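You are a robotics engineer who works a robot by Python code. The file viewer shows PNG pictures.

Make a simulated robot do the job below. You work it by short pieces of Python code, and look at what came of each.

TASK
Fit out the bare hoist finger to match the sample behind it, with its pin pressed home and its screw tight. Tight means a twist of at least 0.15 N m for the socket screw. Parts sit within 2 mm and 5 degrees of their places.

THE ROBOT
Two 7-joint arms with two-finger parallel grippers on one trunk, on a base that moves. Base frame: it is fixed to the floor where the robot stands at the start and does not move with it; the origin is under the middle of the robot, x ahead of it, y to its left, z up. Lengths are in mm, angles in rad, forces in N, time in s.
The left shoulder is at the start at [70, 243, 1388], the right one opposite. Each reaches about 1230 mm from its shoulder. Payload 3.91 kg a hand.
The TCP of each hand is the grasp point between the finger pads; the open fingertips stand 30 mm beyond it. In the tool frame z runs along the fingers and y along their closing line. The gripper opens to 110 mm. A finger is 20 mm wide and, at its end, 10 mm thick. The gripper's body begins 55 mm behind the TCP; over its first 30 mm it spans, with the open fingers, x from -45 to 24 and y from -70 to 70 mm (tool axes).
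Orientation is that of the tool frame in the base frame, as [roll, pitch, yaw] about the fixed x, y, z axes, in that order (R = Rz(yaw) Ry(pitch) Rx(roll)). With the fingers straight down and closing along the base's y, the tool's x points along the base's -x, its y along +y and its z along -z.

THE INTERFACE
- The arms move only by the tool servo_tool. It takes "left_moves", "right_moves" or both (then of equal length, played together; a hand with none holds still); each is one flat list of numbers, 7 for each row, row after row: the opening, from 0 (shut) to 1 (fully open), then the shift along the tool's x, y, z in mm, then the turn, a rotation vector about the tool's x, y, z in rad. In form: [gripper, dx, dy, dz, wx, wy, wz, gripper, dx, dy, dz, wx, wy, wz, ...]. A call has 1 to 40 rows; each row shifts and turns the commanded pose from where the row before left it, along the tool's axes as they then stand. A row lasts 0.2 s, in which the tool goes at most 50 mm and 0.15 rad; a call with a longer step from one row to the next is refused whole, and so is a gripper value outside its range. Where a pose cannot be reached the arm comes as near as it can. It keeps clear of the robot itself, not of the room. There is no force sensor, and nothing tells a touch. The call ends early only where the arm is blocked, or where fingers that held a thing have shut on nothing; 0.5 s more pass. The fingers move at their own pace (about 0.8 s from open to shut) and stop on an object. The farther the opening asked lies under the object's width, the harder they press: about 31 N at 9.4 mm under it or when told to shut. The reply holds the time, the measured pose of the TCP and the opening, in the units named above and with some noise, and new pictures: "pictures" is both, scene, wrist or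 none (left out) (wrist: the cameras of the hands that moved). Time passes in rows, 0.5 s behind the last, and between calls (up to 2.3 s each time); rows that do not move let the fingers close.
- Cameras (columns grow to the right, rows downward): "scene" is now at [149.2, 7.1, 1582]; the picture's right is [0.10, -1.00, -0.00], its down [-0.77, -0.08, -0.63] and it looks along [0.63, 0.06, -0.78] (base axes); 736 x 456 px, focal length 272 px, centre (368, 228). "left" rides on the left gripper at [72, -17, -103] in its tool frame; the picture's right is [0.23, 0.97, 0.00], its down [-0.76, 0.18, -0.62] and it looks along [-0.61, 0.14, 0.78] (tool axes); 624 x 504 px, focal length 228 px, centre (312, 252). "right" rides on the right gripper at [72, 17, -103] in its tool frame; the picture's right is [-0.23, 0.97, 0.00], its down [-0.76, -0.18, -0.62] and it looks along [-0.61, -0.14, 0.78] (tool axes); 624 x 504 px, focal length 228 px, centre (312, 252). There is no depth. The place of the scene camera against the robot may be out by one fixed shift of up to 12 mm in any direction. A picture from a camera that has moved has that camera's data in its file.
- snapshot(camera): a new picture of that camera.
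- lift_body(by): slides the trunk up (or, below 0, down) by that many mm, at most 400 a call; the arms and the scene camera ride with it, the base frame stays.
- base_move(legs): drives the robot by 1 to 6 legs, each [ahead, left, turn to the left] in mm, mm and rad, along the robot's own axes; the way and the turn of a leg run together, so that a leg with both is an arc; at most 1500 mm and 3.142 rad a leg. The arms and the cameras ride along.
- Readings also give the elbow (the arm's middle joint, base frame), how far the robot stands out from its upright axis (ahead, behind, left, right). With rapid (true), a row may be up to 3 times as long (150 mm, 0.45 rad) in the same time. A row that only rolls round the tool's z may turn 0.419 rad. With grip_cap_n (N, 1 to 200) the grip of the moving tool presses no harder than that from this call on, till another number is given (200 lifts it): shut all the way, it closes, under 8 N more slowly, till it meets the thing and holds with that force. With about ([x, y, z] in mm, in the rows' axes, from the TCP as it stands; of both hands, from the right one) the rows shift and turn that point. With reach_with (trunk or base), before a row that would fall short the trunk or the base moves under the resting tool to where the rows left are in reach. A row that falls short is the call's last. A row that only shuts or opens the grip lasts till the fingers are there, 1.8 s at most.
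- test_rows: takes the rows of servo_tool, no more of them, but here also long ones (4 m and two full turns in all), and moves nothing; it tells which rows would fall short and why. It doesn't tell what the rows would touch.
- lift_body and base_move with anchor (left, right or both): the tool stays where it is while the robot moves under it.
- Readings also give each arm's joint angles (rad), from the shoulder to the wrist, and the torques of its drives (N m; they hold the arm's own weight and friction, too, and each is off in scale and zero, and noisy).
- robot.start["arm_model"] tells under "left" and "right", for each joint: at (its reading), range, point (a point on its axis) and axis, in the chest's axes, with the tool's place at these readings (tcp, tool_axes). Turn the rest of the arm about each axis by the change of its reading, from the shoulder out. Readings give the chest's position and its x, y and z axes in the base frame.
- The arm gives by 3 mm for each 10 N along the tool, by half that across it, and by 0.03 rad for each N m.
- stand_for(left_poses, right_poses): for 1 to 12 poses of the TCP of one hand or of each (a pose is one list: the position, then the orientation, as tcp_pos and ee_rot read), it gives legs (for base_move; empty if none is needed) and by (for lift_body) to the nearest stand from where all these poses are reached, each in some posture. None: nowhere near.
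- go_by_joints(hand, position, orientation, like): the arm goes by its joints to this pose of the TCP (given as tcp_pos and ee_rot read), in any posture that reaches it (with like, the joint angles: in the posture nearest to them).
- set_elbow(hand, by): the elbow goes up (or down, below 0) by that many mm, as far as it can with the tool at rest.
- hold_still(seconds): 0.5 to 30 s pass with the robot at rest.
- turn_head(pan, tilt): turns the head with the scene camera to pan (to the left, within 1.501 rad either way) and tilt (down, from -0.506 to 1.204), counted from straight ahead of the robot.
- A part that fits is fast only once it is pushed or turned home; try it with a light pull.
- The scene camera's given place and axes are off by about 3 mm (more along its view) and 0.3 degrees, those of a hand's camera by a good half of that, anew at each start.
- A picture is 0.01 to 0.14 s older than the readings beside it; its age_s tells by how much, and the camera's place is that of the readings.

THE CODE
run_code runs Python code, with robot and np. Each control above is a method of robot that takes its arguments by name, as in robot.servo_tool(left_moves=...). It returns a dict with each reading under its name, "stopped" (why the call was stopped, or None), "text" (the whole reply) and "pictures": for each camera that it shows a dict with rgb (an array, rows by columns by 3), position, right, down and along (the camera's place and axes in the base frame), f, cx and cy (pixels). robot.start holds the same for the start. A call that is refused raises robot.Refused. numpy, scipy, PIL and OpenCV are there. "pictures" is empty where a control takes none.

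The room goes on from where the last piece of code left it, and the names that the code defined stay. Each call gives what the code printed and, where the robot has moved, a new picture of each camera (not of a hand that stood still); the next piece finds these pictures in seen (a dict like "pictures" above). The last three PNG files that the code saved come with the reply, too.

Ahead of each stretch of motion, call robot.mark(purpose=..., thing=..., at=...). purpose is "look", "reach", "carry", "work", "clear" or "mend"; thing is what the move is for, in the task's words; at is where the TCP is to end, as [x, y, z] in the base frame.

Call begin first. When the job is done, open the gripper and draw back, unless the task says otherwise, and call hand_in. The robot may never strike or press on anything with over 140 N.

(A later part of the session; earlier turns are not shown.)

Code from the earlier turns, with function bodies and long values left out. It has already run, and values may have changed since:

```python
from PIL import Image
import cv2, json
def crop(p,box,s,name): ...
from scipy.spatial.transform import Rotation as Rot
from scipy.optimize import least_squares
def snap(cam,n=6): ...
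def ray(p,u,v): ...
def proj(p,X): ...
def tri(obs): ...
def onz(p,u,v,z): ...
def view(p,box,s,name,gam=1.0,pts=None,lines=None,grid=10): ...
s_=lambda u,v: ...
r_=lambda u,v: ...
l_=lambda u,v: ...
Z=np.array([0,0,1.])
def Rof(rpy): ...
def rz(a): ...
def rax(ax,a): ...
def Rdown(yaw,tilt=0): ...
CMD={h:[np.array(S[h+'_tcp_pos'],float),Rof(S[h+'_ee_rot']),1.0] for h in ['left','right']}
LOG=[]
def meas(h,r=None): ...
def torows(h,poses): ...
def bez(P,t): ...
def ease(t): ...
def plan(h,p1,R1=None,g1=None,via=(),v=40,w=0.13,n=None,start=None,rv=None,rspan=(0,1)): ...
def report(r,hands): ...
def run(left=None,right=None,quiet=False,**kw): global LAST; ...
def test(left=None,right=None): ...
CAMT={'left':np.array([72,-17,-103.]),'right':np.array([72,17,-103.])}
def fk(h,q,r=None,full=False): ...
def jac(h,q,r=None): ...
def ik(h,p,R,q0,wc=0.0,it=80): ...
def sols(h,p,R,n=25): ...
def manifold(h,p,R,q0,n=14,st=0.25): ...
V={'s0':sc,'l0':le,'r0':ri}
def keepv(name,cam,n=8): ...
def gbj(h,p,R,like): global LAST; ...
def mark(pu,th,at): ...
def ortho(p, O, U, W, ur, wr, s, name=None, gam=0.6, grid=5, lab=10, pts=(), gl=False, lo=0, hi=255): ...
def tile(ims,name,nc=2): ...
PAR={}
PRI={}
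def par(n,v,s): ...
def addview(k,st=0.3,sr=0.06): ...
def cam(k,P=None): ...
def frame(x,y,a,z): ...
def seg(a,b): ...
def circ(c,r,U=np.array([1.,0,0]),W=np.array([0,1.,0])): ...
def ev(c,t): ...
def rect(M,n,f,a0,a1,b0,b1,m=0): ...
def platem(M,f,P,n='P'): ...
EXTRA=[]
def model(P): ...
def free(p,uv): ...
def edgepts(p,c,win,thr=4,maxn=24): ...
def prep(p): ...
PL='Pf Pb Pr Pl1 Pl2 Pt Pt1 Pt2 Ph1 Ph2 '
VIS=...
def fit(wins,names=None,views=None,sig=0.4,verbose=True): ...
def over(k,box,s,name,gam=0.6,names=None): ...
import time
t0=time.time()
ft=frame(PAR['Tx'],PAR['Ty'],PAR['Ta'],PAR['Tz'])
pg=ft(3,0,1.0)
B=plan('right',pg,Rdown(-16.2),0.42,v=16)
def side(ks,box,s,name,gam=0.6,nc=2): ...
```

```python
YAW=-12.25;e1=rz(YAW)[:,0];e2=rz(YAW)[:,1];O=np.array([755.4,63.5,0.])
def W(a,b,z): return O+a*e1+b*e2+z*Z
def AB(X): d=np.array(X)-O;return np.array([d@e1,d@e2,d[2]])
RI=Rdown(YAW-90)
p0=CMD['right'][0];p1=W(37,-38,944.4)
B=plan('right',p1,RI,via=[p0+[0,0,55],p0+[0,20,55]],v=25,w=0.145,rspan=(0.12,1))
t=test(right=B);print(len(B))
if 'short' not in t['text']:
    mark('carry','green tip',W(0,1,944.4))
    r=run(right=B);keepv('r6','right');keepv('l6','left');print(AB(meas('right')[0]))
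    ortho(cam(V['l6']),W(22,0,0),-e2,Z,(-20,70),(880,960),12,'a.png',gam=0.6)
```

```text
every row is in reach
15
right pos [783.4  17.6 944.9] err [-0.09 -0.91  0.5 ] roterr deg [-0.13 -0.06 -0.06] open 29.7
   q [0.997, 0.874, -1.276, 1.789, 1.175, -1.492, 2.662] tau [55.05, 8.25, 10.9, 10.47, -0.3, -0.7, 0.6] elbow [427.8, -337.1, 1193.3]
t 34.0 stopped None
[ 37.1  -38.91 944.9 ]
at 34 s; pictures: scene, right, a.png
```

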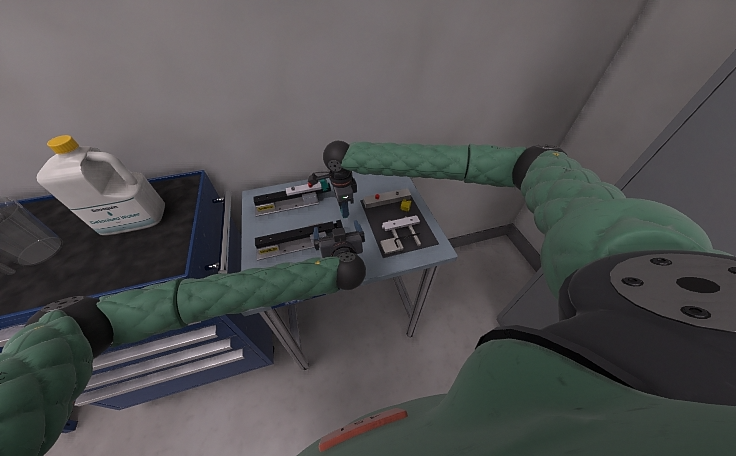

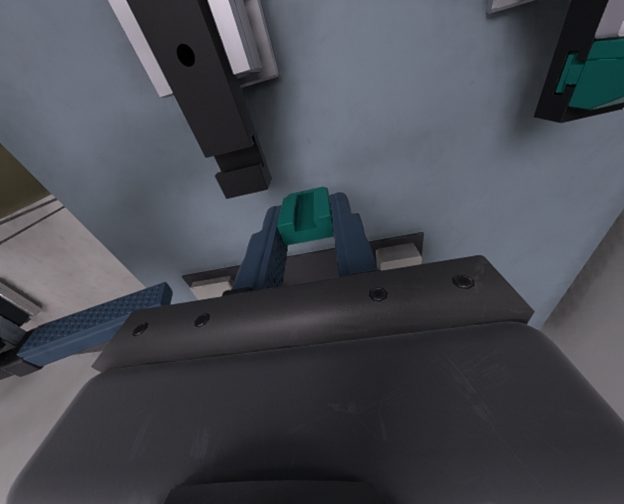

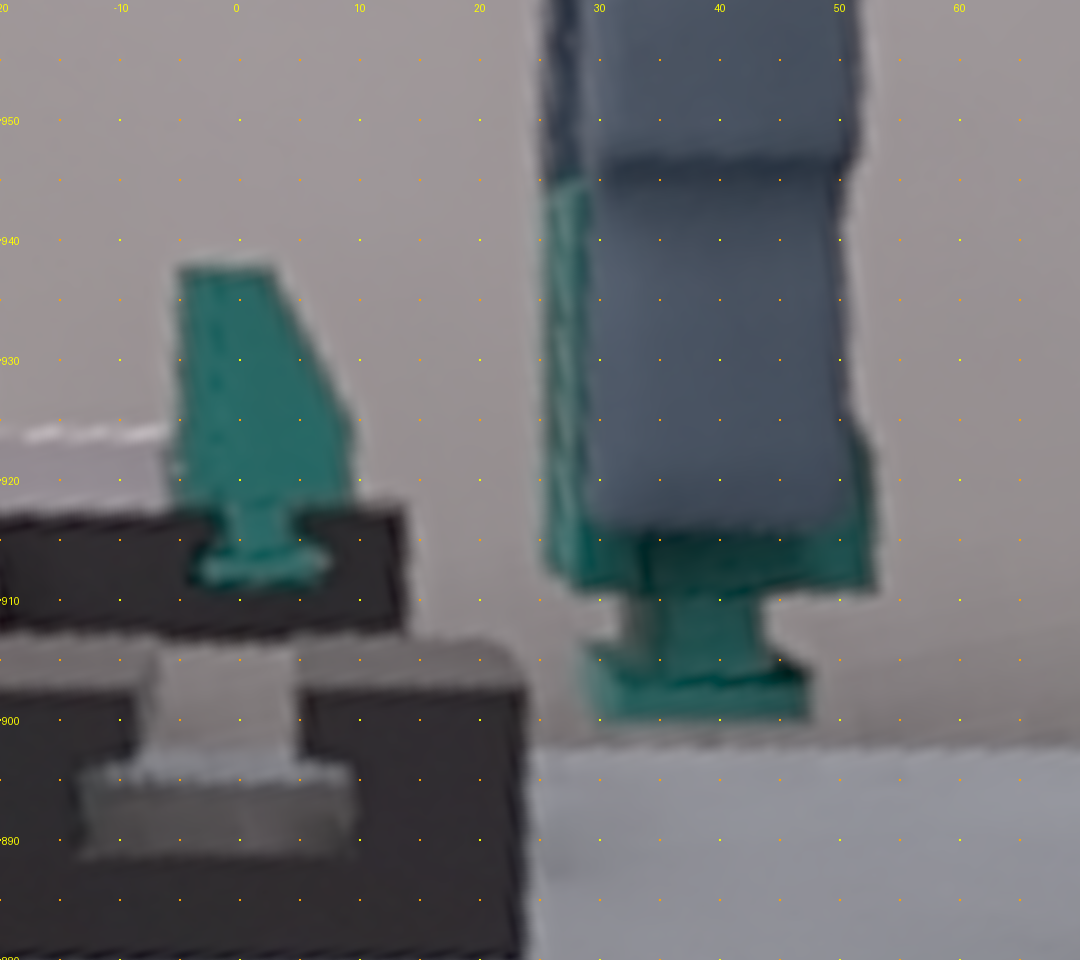

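```python
for n,v in dict(Sw=18.8,Sd0=5.4,Sd1=11.5,Gfw=17.3,Gfh=4,Gnw=8.6,Gnh=6.5,Gb0=-14,Gb1=11,Gh=34).items(): par(n,v,2)
def slotm(M,P):
    f=frame(P['Fx'],P['Fy'],P['Fa'],P['Fz']);w=-P['Fw']/2;n=P['Fn']/2;s=P['Sw']/2;d0=-P['Sd0'];d1=-P['Sd1']
    M['Sfl']=seg(f(w,-s,d1),f(w,s,d1))
    for i,g in enumerate((-1,1)):
        M[f'Sn{i}']=seg(f(w,g*n,0),f(w,g*n,d0));M[f'Sw{i}']=seg(f(w,g*s,d0),f(w,g*s,d1));M[f'Sc{i}']=seg(f(w,g*s,d0),f(w,g*n,d0))
def pose6(P,k):
    R=rz(YAW)@cv2.Rodrigues(np.radians([P[k+'ra'],P[k+'rb'],P[k+'rz']]))[0];o=W(P[k+'a'],P[k+'b'],P[k+'z'])
    return lambda u,v,w=0:o+R@np.array([u,v,w])
def addpose(k,a,b,z,sr=1.0,sp=5):
    for n,v,s in [('a',a,sp),('b',b,sp),('z',z,sp),('ra',0,sr),('rb',0,sr),('rz',0,sr)]: par(k+n,v,s)
    return [k+n for n in ('a','b','z','ra','rb','rz')]
TIPS=[]
def tipm(M,P):
  for k in TIPS:
    f=pose6(P,k);w=P['Tw']/2;s=P['Gfw']/2;n=P['Gnw']/2;z1=-P['Gnh'];z2=z1-P['Gfh'];b1=P['Gb1'];H=P['Gh'];g=P['Tg']/2
    M[k+'fl']=seg(f(-w,-s,z2),f(-w,s,z2))
    for i,sg in enumerate((-1,1)):
        M[f'{k}n{i}']=seg(f(-w,sg*n,0),f(-w,sg*n,z1*.7));M[f'{k}w{i}']=seg(f(-w,sg*s,z1),f(-w,sg*s,z2));M[f'{k}u{i}']=seg(f(-w,sg*(n+1),0),f(-w,P[f'Gb{i}'],0))
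        M[f'{k}tf{i}']=seg(f(sg*w,b1,H),f(sg*g,b1,H));M[f'{k}ts{i}']=seg(f(sg*w,b1,H),f(sg*w,b1-P['Tt'],H));M[f'{k}v{i}']=seg(f(sg*w,b1,0),f(sg*w,b1,H));M[f'{k}g{i}']=seg(f(sg*g,b1,3),f(sg*g,b1,H))
        M[f'{k}bf{i}']=seg(f(sg*w,b1,0),f(sg*g,b1,0))
    M[k+'tb']=seg(f(-w,b1-P['Tt'],H),f(w,b1-P['Tt'],H));M[k+'bk']=seg(f(-w,P['Gb0'],0),f(-w,P['Gb0'],7))
EXTRA[:]=[slotm,tipm]
TIPS.append('G6');addpose('G6',37,-39,910)
addview('l6',.8,.1);addview('r6',.8,.1);addview('r4',.8,.1)
SL=' Sfl Sn0 Sn1 Sw0 Sw1 Sc0 Sc1'
VIS['l3']='Ff Ff0 Fu Fev'+SL
pre=lambda k,s:' '+' '.join(k+x for x in s.split())
VIS['l6']='Ff Ff0 Fu Fev Ml'+SL+pre('G6','fl n0 w0 u0 bk v1')
VIS['r6']='Fh1 Fb1 Fb0 Ff0 Fe Fs1'+pre('G6','tf0 tf1 ts0 ts1 v0 v1 g0 g1 bf0 bf1 tb')
VIS['r4']=PL+'Ml Tl Tr Tb Tg Tf1 Tf2'
PAR['l3t1']=-1.;PAR['l6t1']=-1.;PAR['l6t2']=-.8
fit([2.5,1.5,1.2])
over('r6',(140,20,380,260),5,'a.png');over('l6',(250,90,350,180),11,'b.png')
print(AB([PAR['Fx'],PAR['Fy'],PAR['Fz']]))
```

```text
l0 Fh1:-0.04 Fh2:-0.01 Fb1:0.04 Fb2:0.03 Ml:0.18 | rms 0.12
l1 Fh1:-0.07 Fh2:0.02 Fb1:-0.03 Fb2:-0.00 Ml:0.08 | rms 0.16
l2 Ff:-0.37 Fb:0.02 Fe:0.02 Fb0:-0.37 Fu:0.14 Fev:0.05 Fh1:-0.09 Fh2:0.24 Ml:-0.06 Bl:0.06 Pb:0.01 | rms 0.22
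l3 Ff:-0.01 Ff0:0.08 Fu:-0.02 Fev:0.06 Sfl:0.00 Sn0:-0.53 Sn1:0.02 Sw0:-0.06 Sw1:-0.12 Sc0:-0.05 Sc1:0.02 | rms 0.17
r0 Pf:-0.30 Pb:0.35 Pr:-0.06 Pl1:0.05 Pl2:0.06 Pt:0.17 Pt1:0.09 Pt2:0.10 Ph1:-0.42 Ph2:-0.46 Mf:-0.04 Ml:-0.14 Mr:0.01 Bf:0.05 Bl:0.13 Fe:0.16 Feu:-0.10 Fevb:0.01 Tr:-0.00 Tg:-0.47 | rms 0.27
r1 Pf:-0.55 Pb:0.20 Pr:0.02 Pl1:0.07 Pl2:-0.00 Pt:-0.28 Pt1:-0.15 Pt2:0.12 Ph1:-0.54 Ph2:-0.50 Mf:0.06 Ml:0.13 Mr:-0.03 Bf:-0.05 Bb:-0.04 Bl:-0.06 Fh1:-0.32 Fh2:-0.24 Fb1:0.03 Fb2:-0.03 Feu:-0.20 Tl:0.01 Tr:0.12 Tg:-0.10 Tf1:-0.01 Tf2:-0.20 | rms 0.28
r2 Pf:-0.09 Pb:0.16 Pr:0.01 Pl1:0.23 Pl2:-0.28 Pt:-0.07 Pt1:-0.38 Pt2:-0.10 Ph1:-0.27 Ph2:-0.18 Ml:0.05 Bf:0.01 Bb:0.02 Bl:-0.01 Fh1:-0.07 Fe:0.10 Feu:0.02 Fevb:0.35 Fb0:0.07 Fs0:-0.05 Fs1:-0.02 Tl:-0.02 Tr:-0.10 Tg:-0.17 Tf1:0.02 Tf2:0.05 | rms 0.19
r3 Pf:-0.04 Pb:0.03 Pr:-0.02 Pl1:0.13 Pl2:-0.54 Pt:0.01 Pt1:-0.15 Pt2:-0.05 Ph1:0.00 Ph2:0.03 Ml:-0.02 Bf:0.02 Fe:0.06 Feu:0.07 Fevb:0.16 Fev:-0.01 Fb0:0.29 Fs0:-0.17 Tl:-0.38 Tr:0.10 Tb:0.25 Tg:-0.07 Tf1:0.36 Tf2:0.05 | rms 0.21
l6 Ff:-0.02 Ff0:0.08 Fu:-0.02 Fev:0.04 Ml:-0.00 Sfl:-0.00 Sn0:-0.56 Sn1:0.25 Sw0:-0.28 Sw1:-0.24 Sc0:0.05 Sc1:-0.03 G6fl:0.00 G6n0:0.02 G6w0:0.04 G6u0:-0.03 G6bk:0.01 G6v1:-0.02 | rms 0.17
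r6 Fh1:0.09 Fb1:-0.76 Fb0:0.16 Ff0:-0.05 Fe:-0.01 Fs1:0.00 G6tf0:0.01 G6tf1:-0.05 G6ts0:-0.78 G6ts1:-0.07 G6v0:0.05 G6v1:0.89 G6g0:0.15 G6g1:0.04 G6bf1:0.16 G6tb:0.42 | rms 0.36
r4 Pf:0.18 Pb:-0.05 Pr:0.05 Pl1:-0.29 Pl2:0.09 Pt:0.02 Pt1:-0.01 Pt2:-0.37 Ph1:0.16 Ph2:0.11 Ml:-0.02 Tl:0.35 Tr:0.16 Tb:-0.12 Tg:0.19 Tf1:-0.09 Tf2:-0.00 | rms 0.22
leftt0=-0.78(0.90) leftr0=-0.06(0.10) leftt1=-0.90(0.86) leftr1=0.11(0.10) leftt2=-3.22(0.95) leftr2=0.09(0.07) rightt0=-0.57(0.67) rightr0=0.08(0.06) rightt1=1.61(0.65) rightr1=-0.24(0.08) rightt2=-1.45(0.90) rightr2=-0.07(0.09) Fx=755.81(0.57) Fy=64.93(0.63) Fa=-12.22(0.09) Fz=907.29(0.83) Fw=29.74(0.07) Fh=19.70(0.06) Fend=-21.99(0.06) Fn=10.38(0.07) Fb1=49.78(0.13) Fb2=113.86(0.27) Fd1=8.04(0.06) Fd2=7.71(0.15) Px=677.42(0.61) Py=-154.52(0.60) Pa=-12.28(0.09) Pz=876.86(0.85) Pw=30.55(0.07) Pl0=-58.32(0.13) Pl1=70.26(0.14) Pt=75.99(0.15) Ptw=9.79(0.10) Ph=32.01(0.07) Pd1=8.21(0.07) Pd2=8.61(0.07) Mx=572.05(0.70) My=-122.08(0.67) Ma=-12.31(0.10) Mz=852.84(0.86) Mw=200.23(0.36) Ml=279.80(29.99) Bx=815.55(2.92) By=-177.39(13.11) Bz=877.66(0.87) Bw=40.44(0.19) Bl=184.97(26.83) Tx=757.30(0.57) Ty=-109.40(0.57) Ta=-16.07(0.25) Tz=901.07(0.88) Tw=30.13(0.11) Tt=14.74(0.09) Tg=11.42(0.12) Tgd=6.28(0.08) l0t0=0.09(0.65) l0r0=-0.01(0.08) l0t1=-0.80(0.58) l0r1=-0.01(0.08) l0t2=-0.61(0.67) l0r2=0.10(0.07) l1t0=0.30(0.65) l1r0=0.06(0.08) l1t1=0.32(0.57) l1r1=-0.03(0.08) l1t2=-0.06(0.67) l1r2=0.06(0.07) l2t0=0.24(0.57) l2r0=0.02(0.07) l2t1=0.74(0.49) l2r1=0.03(0.08) l2t2=1.05(0.51) l2r2=-0.04(0.07) l3t0=-0.41(0.60) l3r0=0.08(0.06) l3t1=-0.15(0.49) l3r1=0.00(0.09) l3t2=-0.30(0.52) l3r2=-0.02(0.09) r0t0=-0.27(0.63) r0r0=0.01(0.07) r0t1=0.18(0.63) r0r1=0.02(0.07) r0t2=-0.48(0.63) r0r2=0.00(0.05) r1t0=0.56(0.58) r1r0=-0.08(0.07) r1t1=-0.09(0.57) r1r1=-0.07(0.07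) r1t2=0.35(0.48) r1r2=0.05(0.05) r2t0=0.05(0.44) r2r0=-0.05(0.06) r2t1=0.12(0.42) r2r1=-0.01(0.08) r2t2=0.28(0.36) r2r2=0.00(0.05) r3t0=-0.34(0.42) r3r0=0.02(0.06) r3t1=0.14(0.39) r3r1=0.06(0.07) r3t2=-0.44(0.37) r3r2=-0.02(0.05) Sw=18.74(0.17) Sd0=5.28(0.10) Sd1=11.69(0.07) Gfw=16.99(1.29) Gfh=4.16(1.42) Gnw=9.16(1.29) Gnh=6.66(1.42) Gb0=-13.96(0.66) Gb1=11.45(0.67) Gh=33.93(0.52) G6a=37.98(0.55) G6b=-39.04(0.87) G6z=910.38(0.84) G6ra=0.27(0.40) G6rb=-0.33(0.28) G6rz=0.16(0.30) l6t0=-0.34(0.59) l6r0=0.07(0.06) l6t1=-0.07(0.47) l6r1=-0.01(0.08) l6t2=-0.38(0.52) l6r2=-0.03(0.09) r6t0=0.17(0.67) r6r0=-0.05(0.09) r6t1=-0.24(0.70) r6r1=0.00(0.10) r6t2=0.52(0.45) r6r2=-0.01(0.07) r4t0=-0.07(0.44) r4r0=0.08(0.07) r4t1=-0.14(0.40) r4r1=-0.02(0.09) r4t2=0.05(0.41) r4r2=-0.01(0.05)
[  0.1    1.48 907.29]
at 34 s; pictures: a.png, b.png
```

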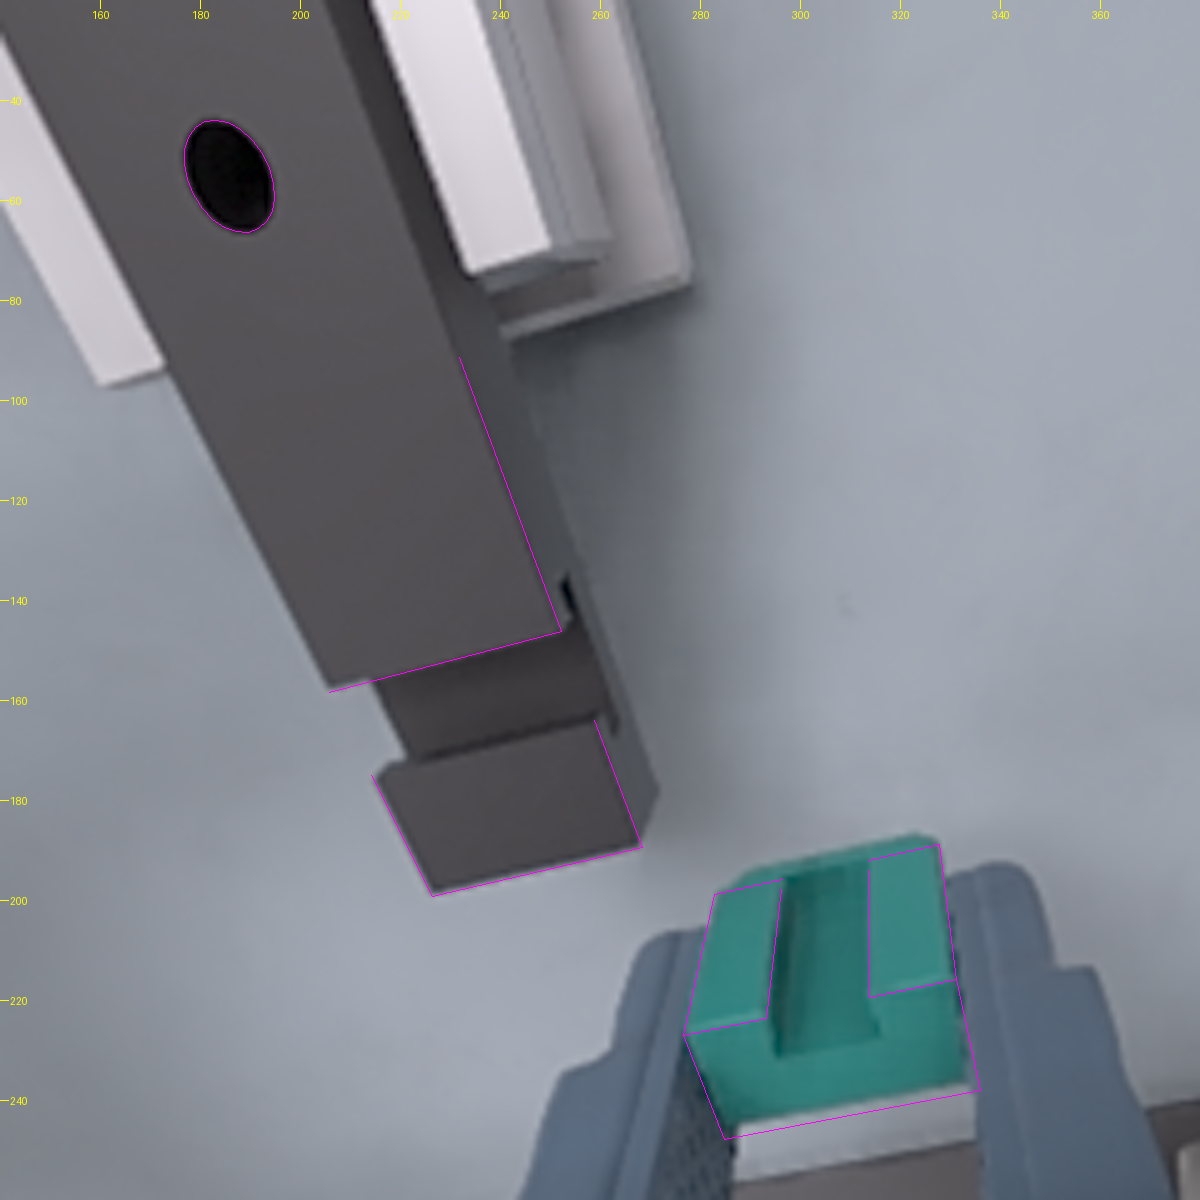

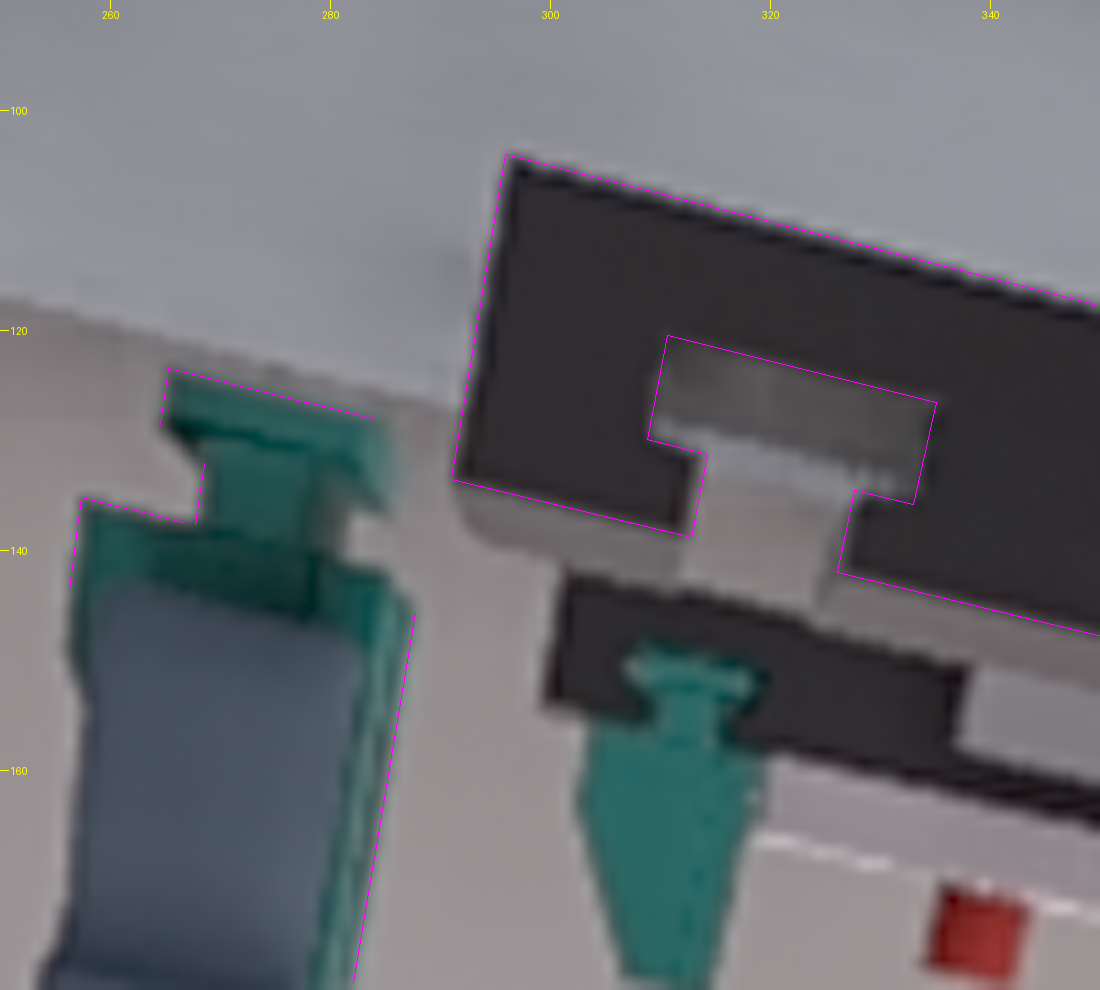

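```python
r=run(right=plan('right',W(33,2.3,942.0),v=12));keepv('r7','right');keepv('l7','left');print(AB(meas('right')[0]))
def vnames(*ks): return [f'{k}{x}{i}' for k in ks for x in 'tr' for i in range(3)]
def newview(k,vis,like=None):
    addview(k,.8,.1);VIS[k]=vis
    if like:
        for a,b in zip(vnames(k),vnames(like)): PAR[a]=PAR[b]
TIPS[:]=['G6','G7'];nm=addpose('G7',34,1.3,908)
newview('l7','Ff Fu Fev Ml Sfl'+pre('G7','n0 n1 bk v0'),'l6');newview('r7','Fh1 Ff Ff0 Fs1'+pre('G7','tf0 tf1 ts1 v0 g0 g1 bf0 bf1'),'r6')
fit([2,1.2],nm+vnames('l7','r7'),['l7','r7'])
ortho(cam('l7'),W(17,1.48,0),-e2,Z,(-30,30),(885,930),20,'a.png',gam=0.6)
over('r7',(180,100,380,260),6,'b.png')
```

```text
right pos [788.4  58.4 942.2] err [ 0.26 -0.35  0.2 ] roterr deg [-0.16 -0.18  0.06] open 29.7
   q [1.016, 0.815, -1.297, 1.78, 1.164, -1.506, 2.709] tau [56.32, 5.71, 11.44, 10.51, -0.17, -0.75, 0.65] elbow [451.9, -314.2, 1185.6]
t 35.5 stopped None
[ 33.33   2.02 942.2 ]
l7 Ff:0.01 Fu:0.09 Fev:-0.02 Ml:0.01 Sfl:-0.32 G7n0:-0.83 G7v0:-0.06 | rms 0.23
r7 Fh1:0.06 Ff:0.21 Ff0:0.09 Fs1:0.08 G7tf0:0.02 G7tf1:-0.02 G7ts1:0.40 G7v0:-0.08 G7g0:-0.07 G7g1:0.05 G7bf0:0.07 G7bf1:0.12 | rms 0.29
G7a=34.62(0.20) G7b=2.47(0.17) G7z=909.28(0.42) G7ra=1.07(0.23) G7rb=-0.27(0.26) G7rz=0.37(0.29) l7t0=-0.11(0.49) l7t1=-0.29(0.30) l7t2=-0.21(0.30) l7r0=0.07(0.02) l7r1=0.03(0.08) l7r2=-0.02(0.08) r7t0=0.31(0.27) r7t1=-0.47(0.25) r7t2=0.12(0.34) r7r0=-0.02(0.09) r7r1=0.01(0.09) r7r2=0.03(0.07)
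at 35 s; pictures: scene, right, a.png, b.png
```

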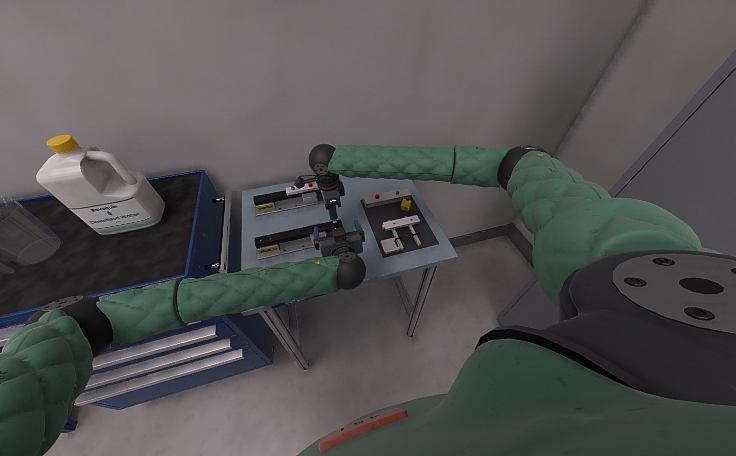

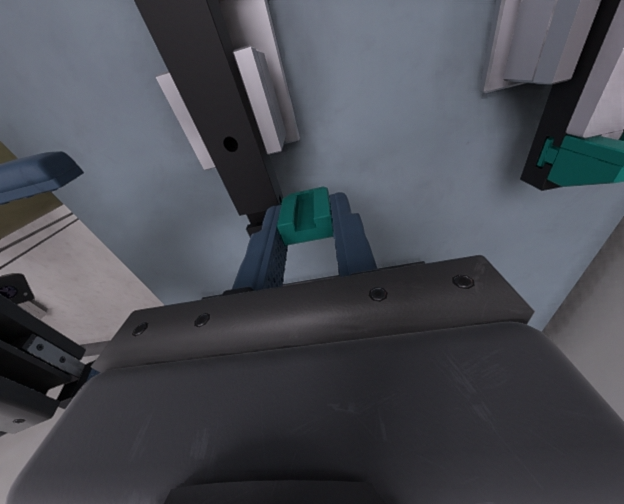

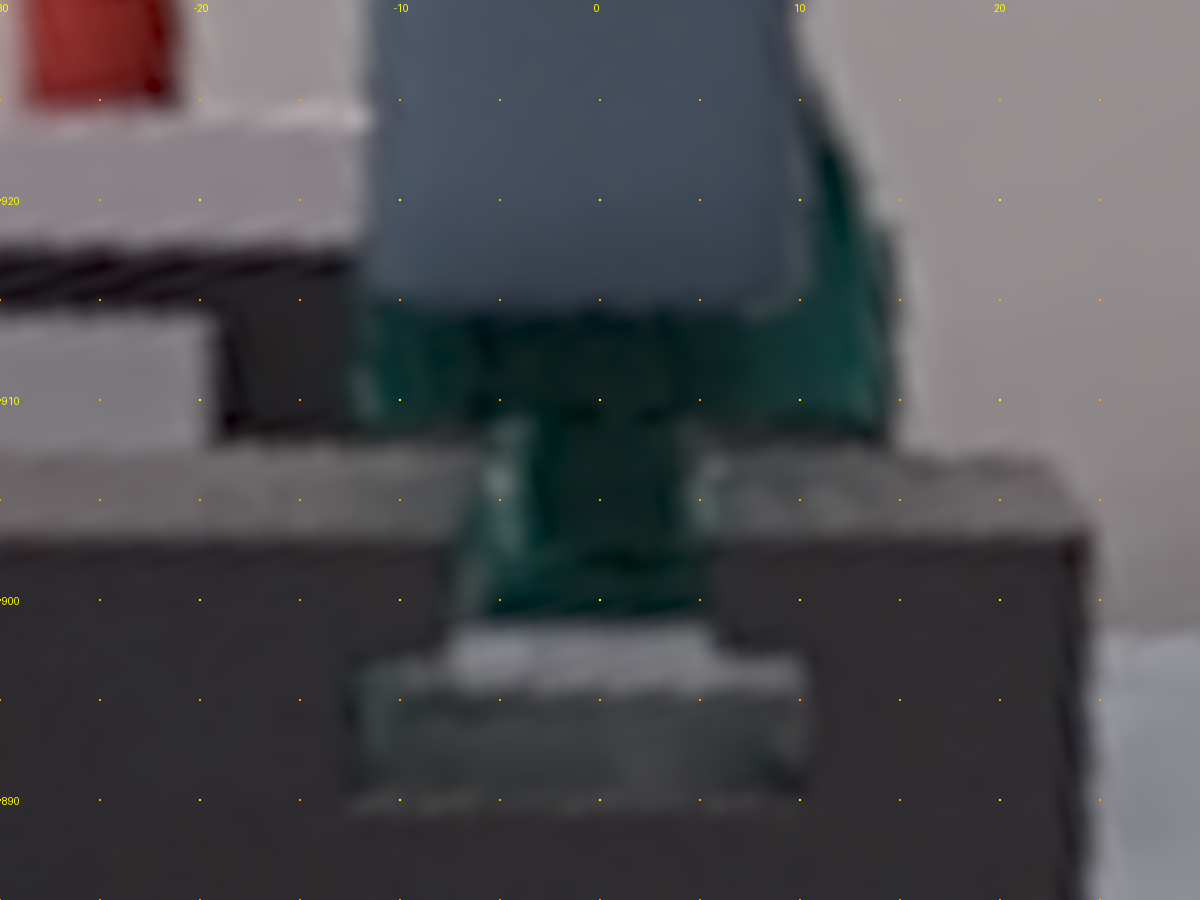

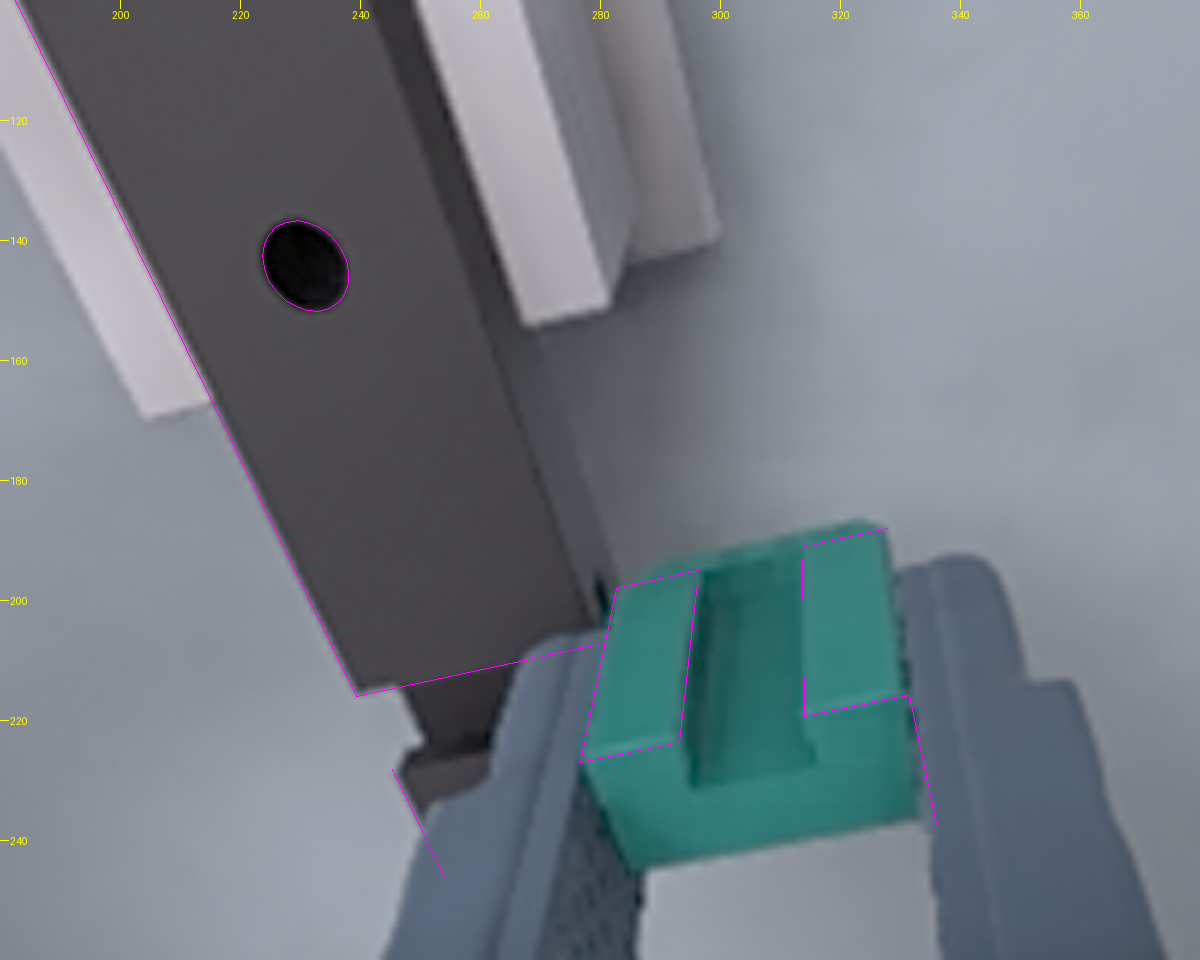

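```python
def camtcp(k):
    p=V[k] if isinstance(k,str) else k;c=p['cam'];sg=1 if c=='right' else -1
    A=np.array([[-0.2272*sg,0.9738,0],[-0.7618,-0.1777*sg,-0.623],[-0.6067,-0.1415*sg,0.7822]]).T
    R=np.array([p['right'],p['down'],p['along']]).T@np.linalg.inv(A);R=Rot.from_matrix(R).as_matrix()
    return p['position']-R@CAMT[c],R
r=run(right=plan('right',W(30,2.3,940.5),n=2));keepv('r8','right');keepv('l8','left')
for k in ['r2','r3','r4','r5','r6','r7','r8']: print(k,'cmd',AB(V[k]['cmd'][0]),'read',AB(V[k]['tcp']),'cam',AB(camtcp(k)[0]),np.degrees(Rot.from_matrix(camtcp(k)[1]@V[k]['cmd'][1].T).as_rotvec()))
newview('l8','Ff Fu Fev Ml Sfl','l7');fit([1.2],vnames('l8'),['l8'],verbose=False)
ortho(cam('l8'),W(16,1.48,0),-e2,Z,(-30,30),(885,930),20,'a.png',gam=0.6)
```

```text
right pos [786.4  58.9 941.4] err [ 1.2  -0.48  0.9 ] roterr deg [-0.16 -0.18  0.06] open 29.7
   q [1.012, 0.815, -1.299, 1.784, 1.162, -1.504, 2.712] tau [56.1, 6.4, 11.34, 10.1, -0.32, -0.71, 0.6] elbow [449.9, -315.6, 1185.9]
t 36.1 stopped None
r2 cmd [  27.71 -176.64 1020.  ] read [  27.39 -176.1  1019.2 ] cam [  27.04 -174.82 1020.38] [ 0.14  0.11 -0.02]
r3 cmd [  38.59 -170.19  950.  ] read [  37.51 -171.34  949.7 ] cam [  38.48 -170.58  950.79] [ 0.18 -0.01  0.01]
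r4 cmd [  41.47 -170.23  901.44] read [  42.09 -170.76  900.9 ] cam [  42.15 -170.36  901.82] [ 0.08 -0.06  0.22]
r5 cmd [  41.47 -170.23  901.44] read [  42.12 -170.44  901.1 ] cam [  41.8  -169.81  902.  ] [ 0.17 -0.01  0.17]
r6 cmd [ 37.  -38.  944.4] read [ 37.1  -38.91 944.9 ] cam [ 37.68 -38.01 944.34] [-0.14 -0.21 -0.12]
r7 cmd [ 33.    2.3 942. ] read [ 33.33   2.02 942.2 ] cam [ 34.05   2.98 943.44] [-0.16 -0.09  0.12]
r8 cmd [ 30.    2.3 940.5] read [ 31.27   2.08 941.4 ] cam [ 31.13   3.22 941.97] [-0.2  -0.11  0.09]
at 36 s; pictures: scene, a.png
```

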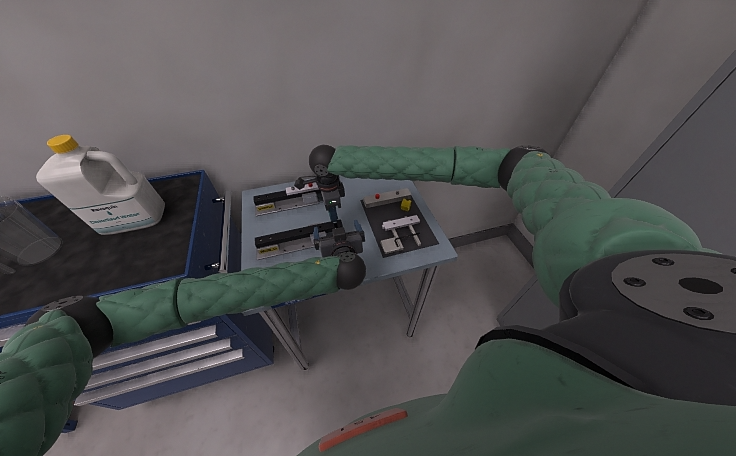

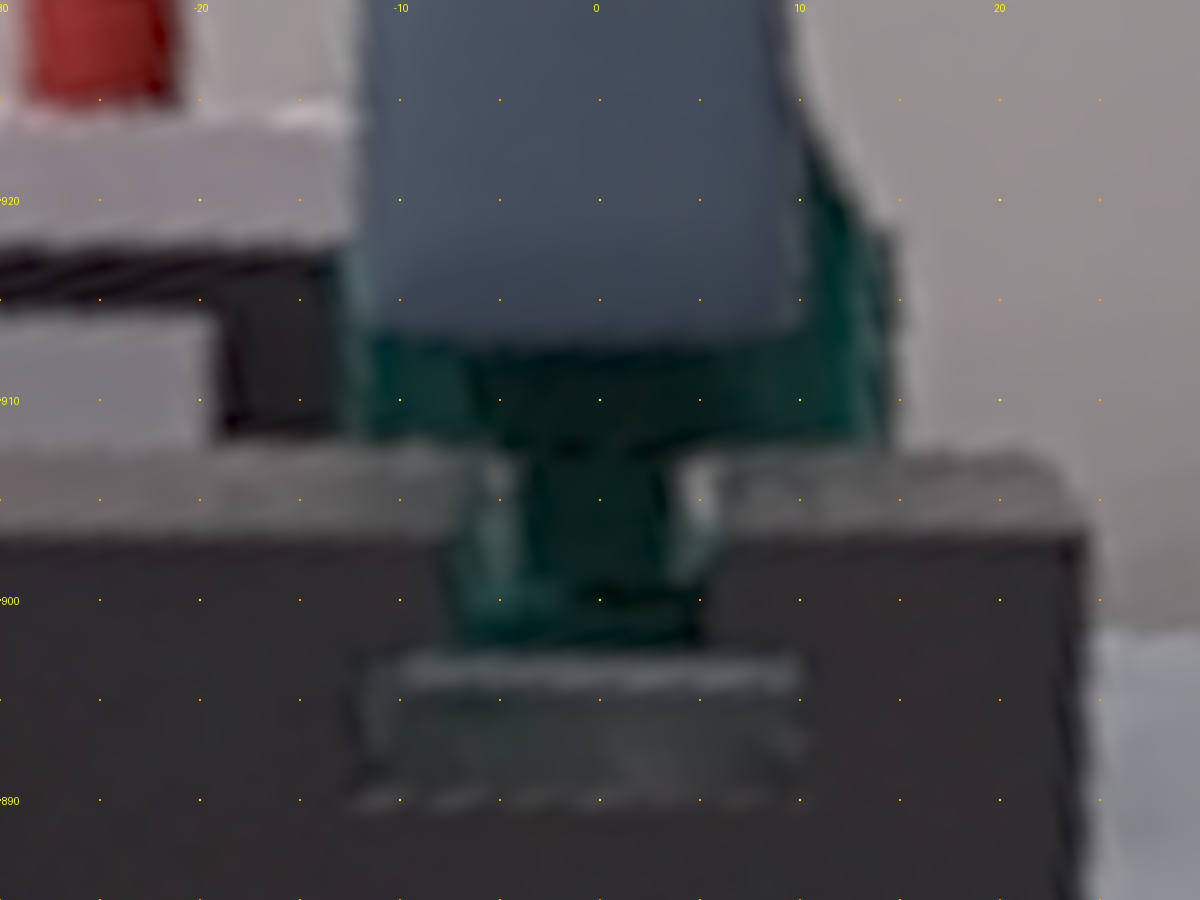

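```python
def now(h='right'):
    p=robot.snapshot(camera=h)['pictures'][h];p['cam']=h;return camtcp(p)
r=run(right=plan('right',W(23,2.3,940.5),n=3));c=AB(now()[0]);print(c)
if c[0]<25.5:
    r=run(right=plan('right',W(-0.8,2.3,940.7),n=6));c=AB(now()[0]);print(c)
keepv('r9','right');keepv('l9','left')
TIPS[:]=['G6','G7','G9'];nm=addpose('G9',c[0]+.45,1.5,907.7)
newview('l9','Ff Fu Fev Ml'+pre('G9','bk'),'l8');newview('r9','Fh1 Fh2 Ff'+pre('G9','tf0 tf1 v0 g0 g1'),'r7')
fit([2,1.2],nm+vnames('l9','r9'),['l9','r9'])
ortho(cam('l9'),W(-15,1.48,0),-e2,Z,(-30,30),(885,930),16,'a.png',gam=0.6)
over('r9',(200,100,380,260),6,'b.png',names=VIS['r9']+' Fb')
```

```text
right pos [784.2  59.3 942.2] err [ 5.84 -1.57  1.7 ] roterr deg [-0.1  -0.72 -0.23] open 29.7
   q [1.007, 0.822, -1.295, 1.803, 1.15, -1.499, 2.728] tau [45.49, 3.58, 6.6, 15.59, 4.54, -1.78, 0.52] elbow [444.7, -316.8, 1183.7]
t 36.8 stopped None
[ 28.19   2.9  941.98]
l9 Ff:-0.01 Fu:-0.02 Fev:0.04 Ml:0.03 G9bk:0.20 | rms 0.11
r9 Fh1:-0.02 Ff:0.48 G9tf0:0.02 G9tf1:-0.02 G9v0:0.22 G9g0:0.01 G9g1:-0.12 | rms 0.28
G9a=29.12(0.27) G9b=0.59(0.24) G9z=907.00(0.93) G9ra=-0.90(0.70) G9rb=-0.38(0.37) G9rz=-0.44(0.35) l9t0=-0.18(0.52) l9t1=-1.30(0.30) l9t2=0.78(0.31) l9r0=-0.09(0.03) l9r1=-0.00(0.08) l9r2=-0.02(0.08) r9t0=0.76(0.32) r9t1=-0.63(0.25) r9t2=-0.05(0.61) r9r0=0.00(0.09) r9r1=-0.02(0.09) r9r2=0.03(0.09)
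at 37 s; pictures: scene, right, a.png, b.png
```

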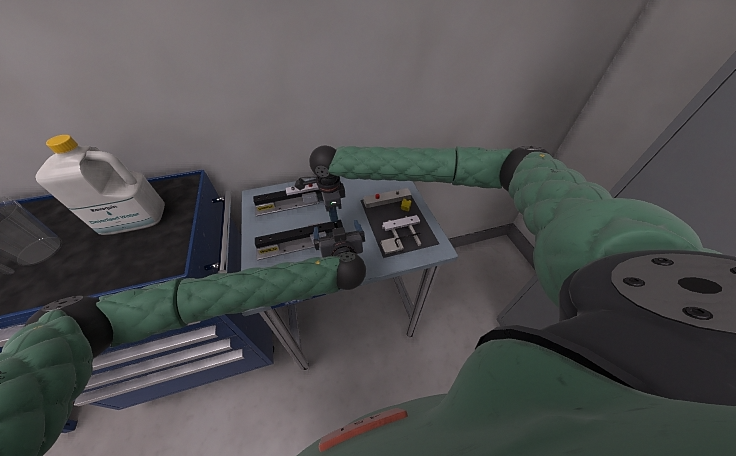

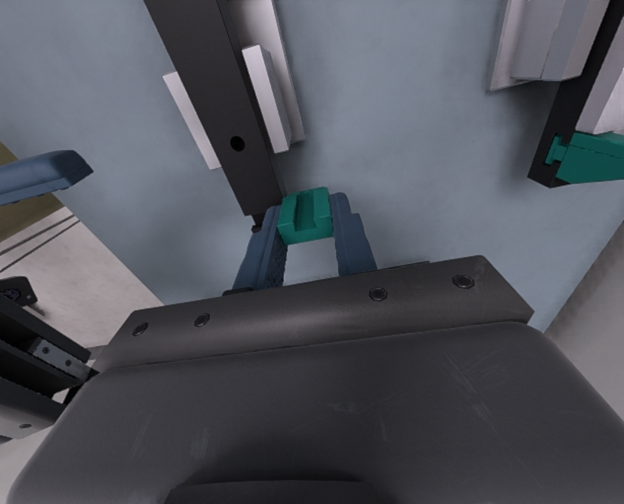

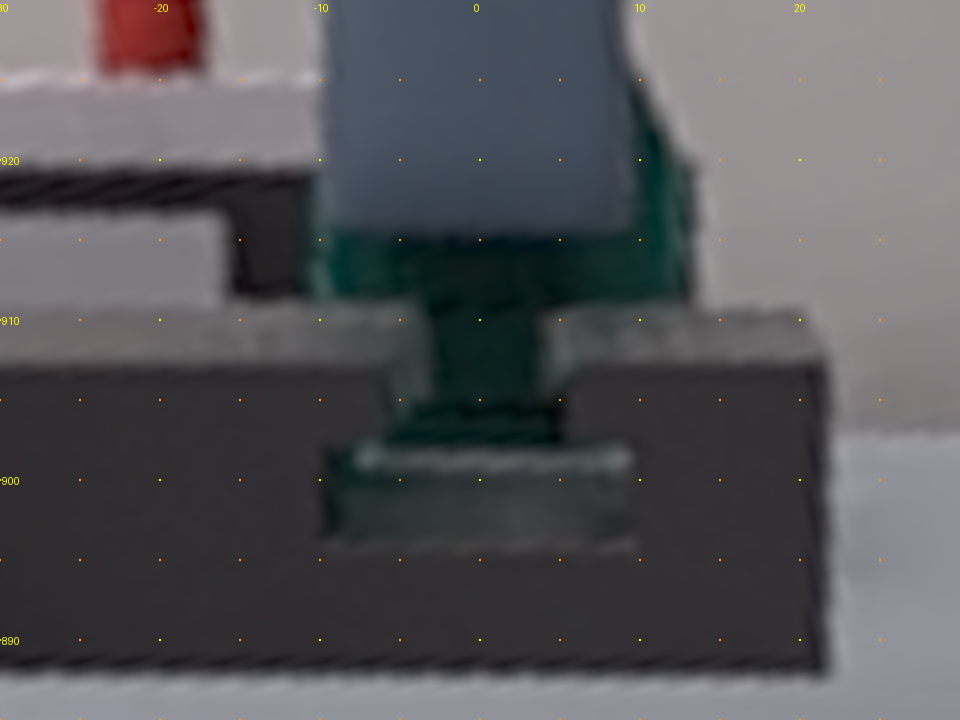

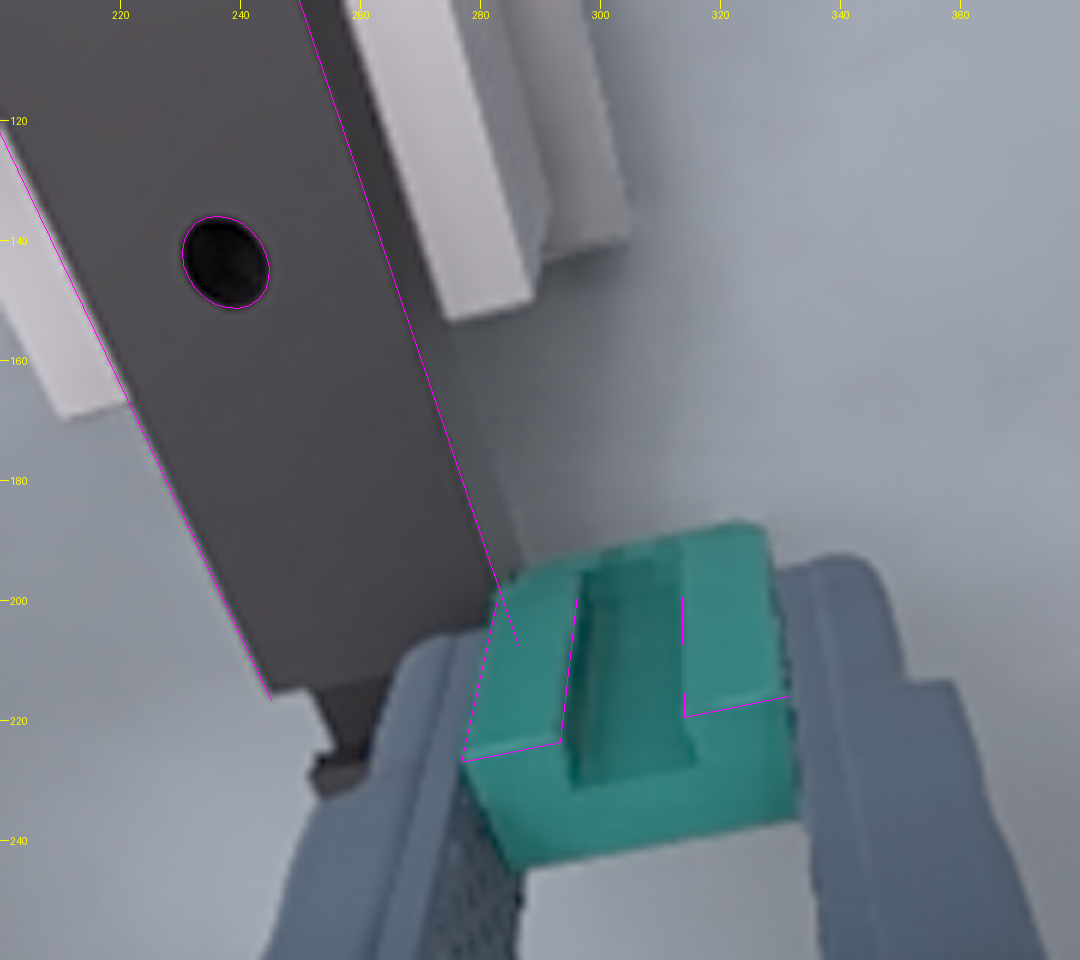

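```python
ft=frame(PAR['Tx'],PAR['Ty'],PAR['Ta'],0);t1=rz(PAR['Ta'])[:,0];t2=rz(PAR['Ta'])[:,1]
ims=[ortho(cam(V['l4']),ft(-4.4,0),-t2,t1*0+Z,(-20,20),(850,875),15,gam=0.6),
ortho(cam('l6'),W(23,-39,0),-e2,Z,(-20,20),(892,917),15,gam=0.6),
ortho(cam('l7'),W(19.5,1.48,0),-e2,Z,(-20,20),(890,915),15,gam=0.6),
ortho(cam('l9'),W(15,1.48,0),-e2,Z,(-20,20),(890,915),15,gam=0.6),
ortho(cam('r6'),W(185,1.48,0),-e2,Z,(-20,20),(890,915),15,gam=0.5),
ortho(cam('l3'),W(-15,1.48,0),-e2,Z,(-20,20),(890,915),15,gam=0.6)]
tile(ims,'a.png')
def prof(p,A,B,n=60,wd=None):
    X=np.linspace(A,B,n);out=0
    for s in np.linspace(-1,1,9):
        uv=(proj(p,X+s*wd)-.5).astype(np.float32);out=out+cv2.remap(p['rgbf'].astype(np.float32),uv[None,:,0],uv[None,:,1],cv2.INTER_CUBIC)[0]
    return out/9
for k in ['l3','l7','l8','l9']: print(k,prof(cam(k),W(15,1.5,893),W(15,1.5,901),17,3*e2)[:,0].round())
```

```text
l3 [42. 42. 42. 40. 40. 48. 67. 81. 84. 85. 85. 83. 81. 80. 81. 81. 82.]
l7 [24. 24. 24. 23. 24. 32. 50. 64. 68. 70. 66. 49. 25.  6.  0.  1.  2.]
l8 [20. 20. 19. 18. 18. 23. 36. 42. 30. 12.  1.  0.  1.  2.  1.  1.  1.]
l9 [21. 20. 18. 16. 16. 22. 34. 39. 24.  7.  0.  1.  2.  1. -0.  1.  2.]
at 37 s; pictures: a.png
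```

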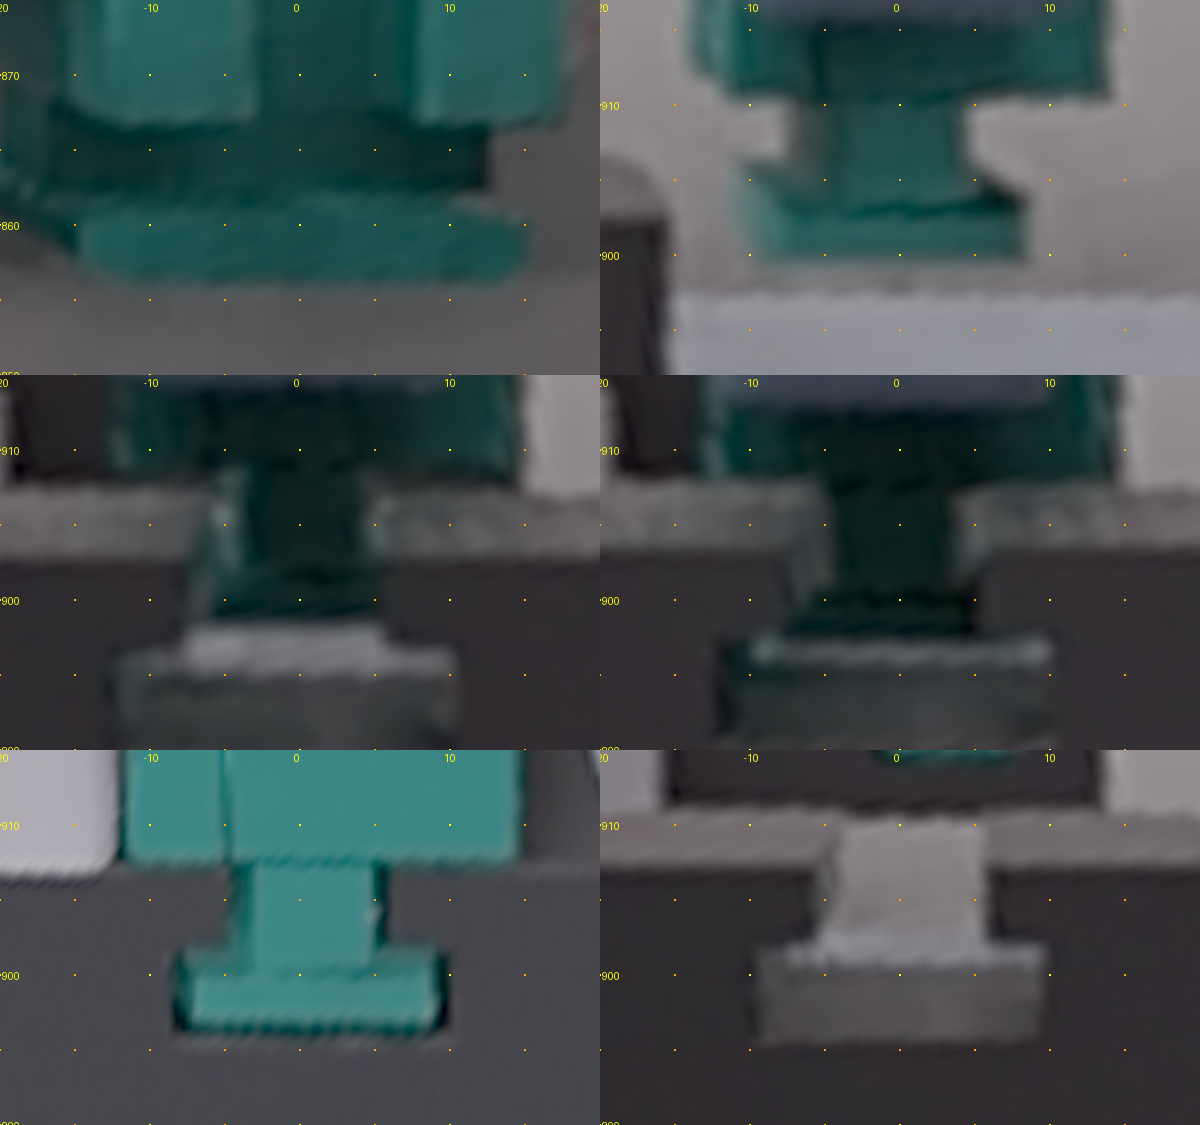

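```python
def wrench(r,r0,h='right'):
    J=jac(h,r[h+'_joint angles'],r);d=np.array(r[h+'_joint torques'])-np.array(r0[h+'_joint torques'])
    w=1/np.array([1.0,1.0,0.6,0.4,0.15,0.1,0.06])
    F=np.linalg.lstsq(J.T*w[:,None],d*w,rcond=None)[0];Rt=rz(YAW).T
    return np.r_[Rt@F[:3],Rt@F[3:]]
rfree=LOG[-2][0];print(wrench(LOG[-1][0],rfree))
r=run(right=[[W(27,1.9,940.1),RI,0],[W(27,1.6,939.7),RI,0],[W(25,1.6,939.7),RI,0]]);c=AB(now()[0]);print(c,wrench(r,rfree))
keepv('l10','left');newview('l10','Ff Fu Fev Ml','l8');fit([2,1.2],vnames('l10'),['l10'],verbose=False)
ortho(cam('l10'),W(15,1.48,0),-e2,Z,(-20,20),(890,920),20,'a.png',gam=0.6)
```

```text
[-15.09  -1.51  -0.84   1.3    2.04   0.12]
right pos [784.4  59.  941.7] err [ 4.23 -0.76  2.  ] roterr deg [-0.01 -0.56 -0.29] open 29.7
   q [1.007, 0.822, -1.293, 1.796, 1.155, -1.499, 2.723] tau [48.37, 6.54, 7.83, 13.56, 2.75, -1.86, 0.56] elbow [446.2, -315.8, 1184.3]
t 37.7 stopped None
[ 28.57   2.49 942.06] [-11.78  -4.03  -0.39   1.     1.05   0.06]
at 38 s; pictures: scene, a.png
```

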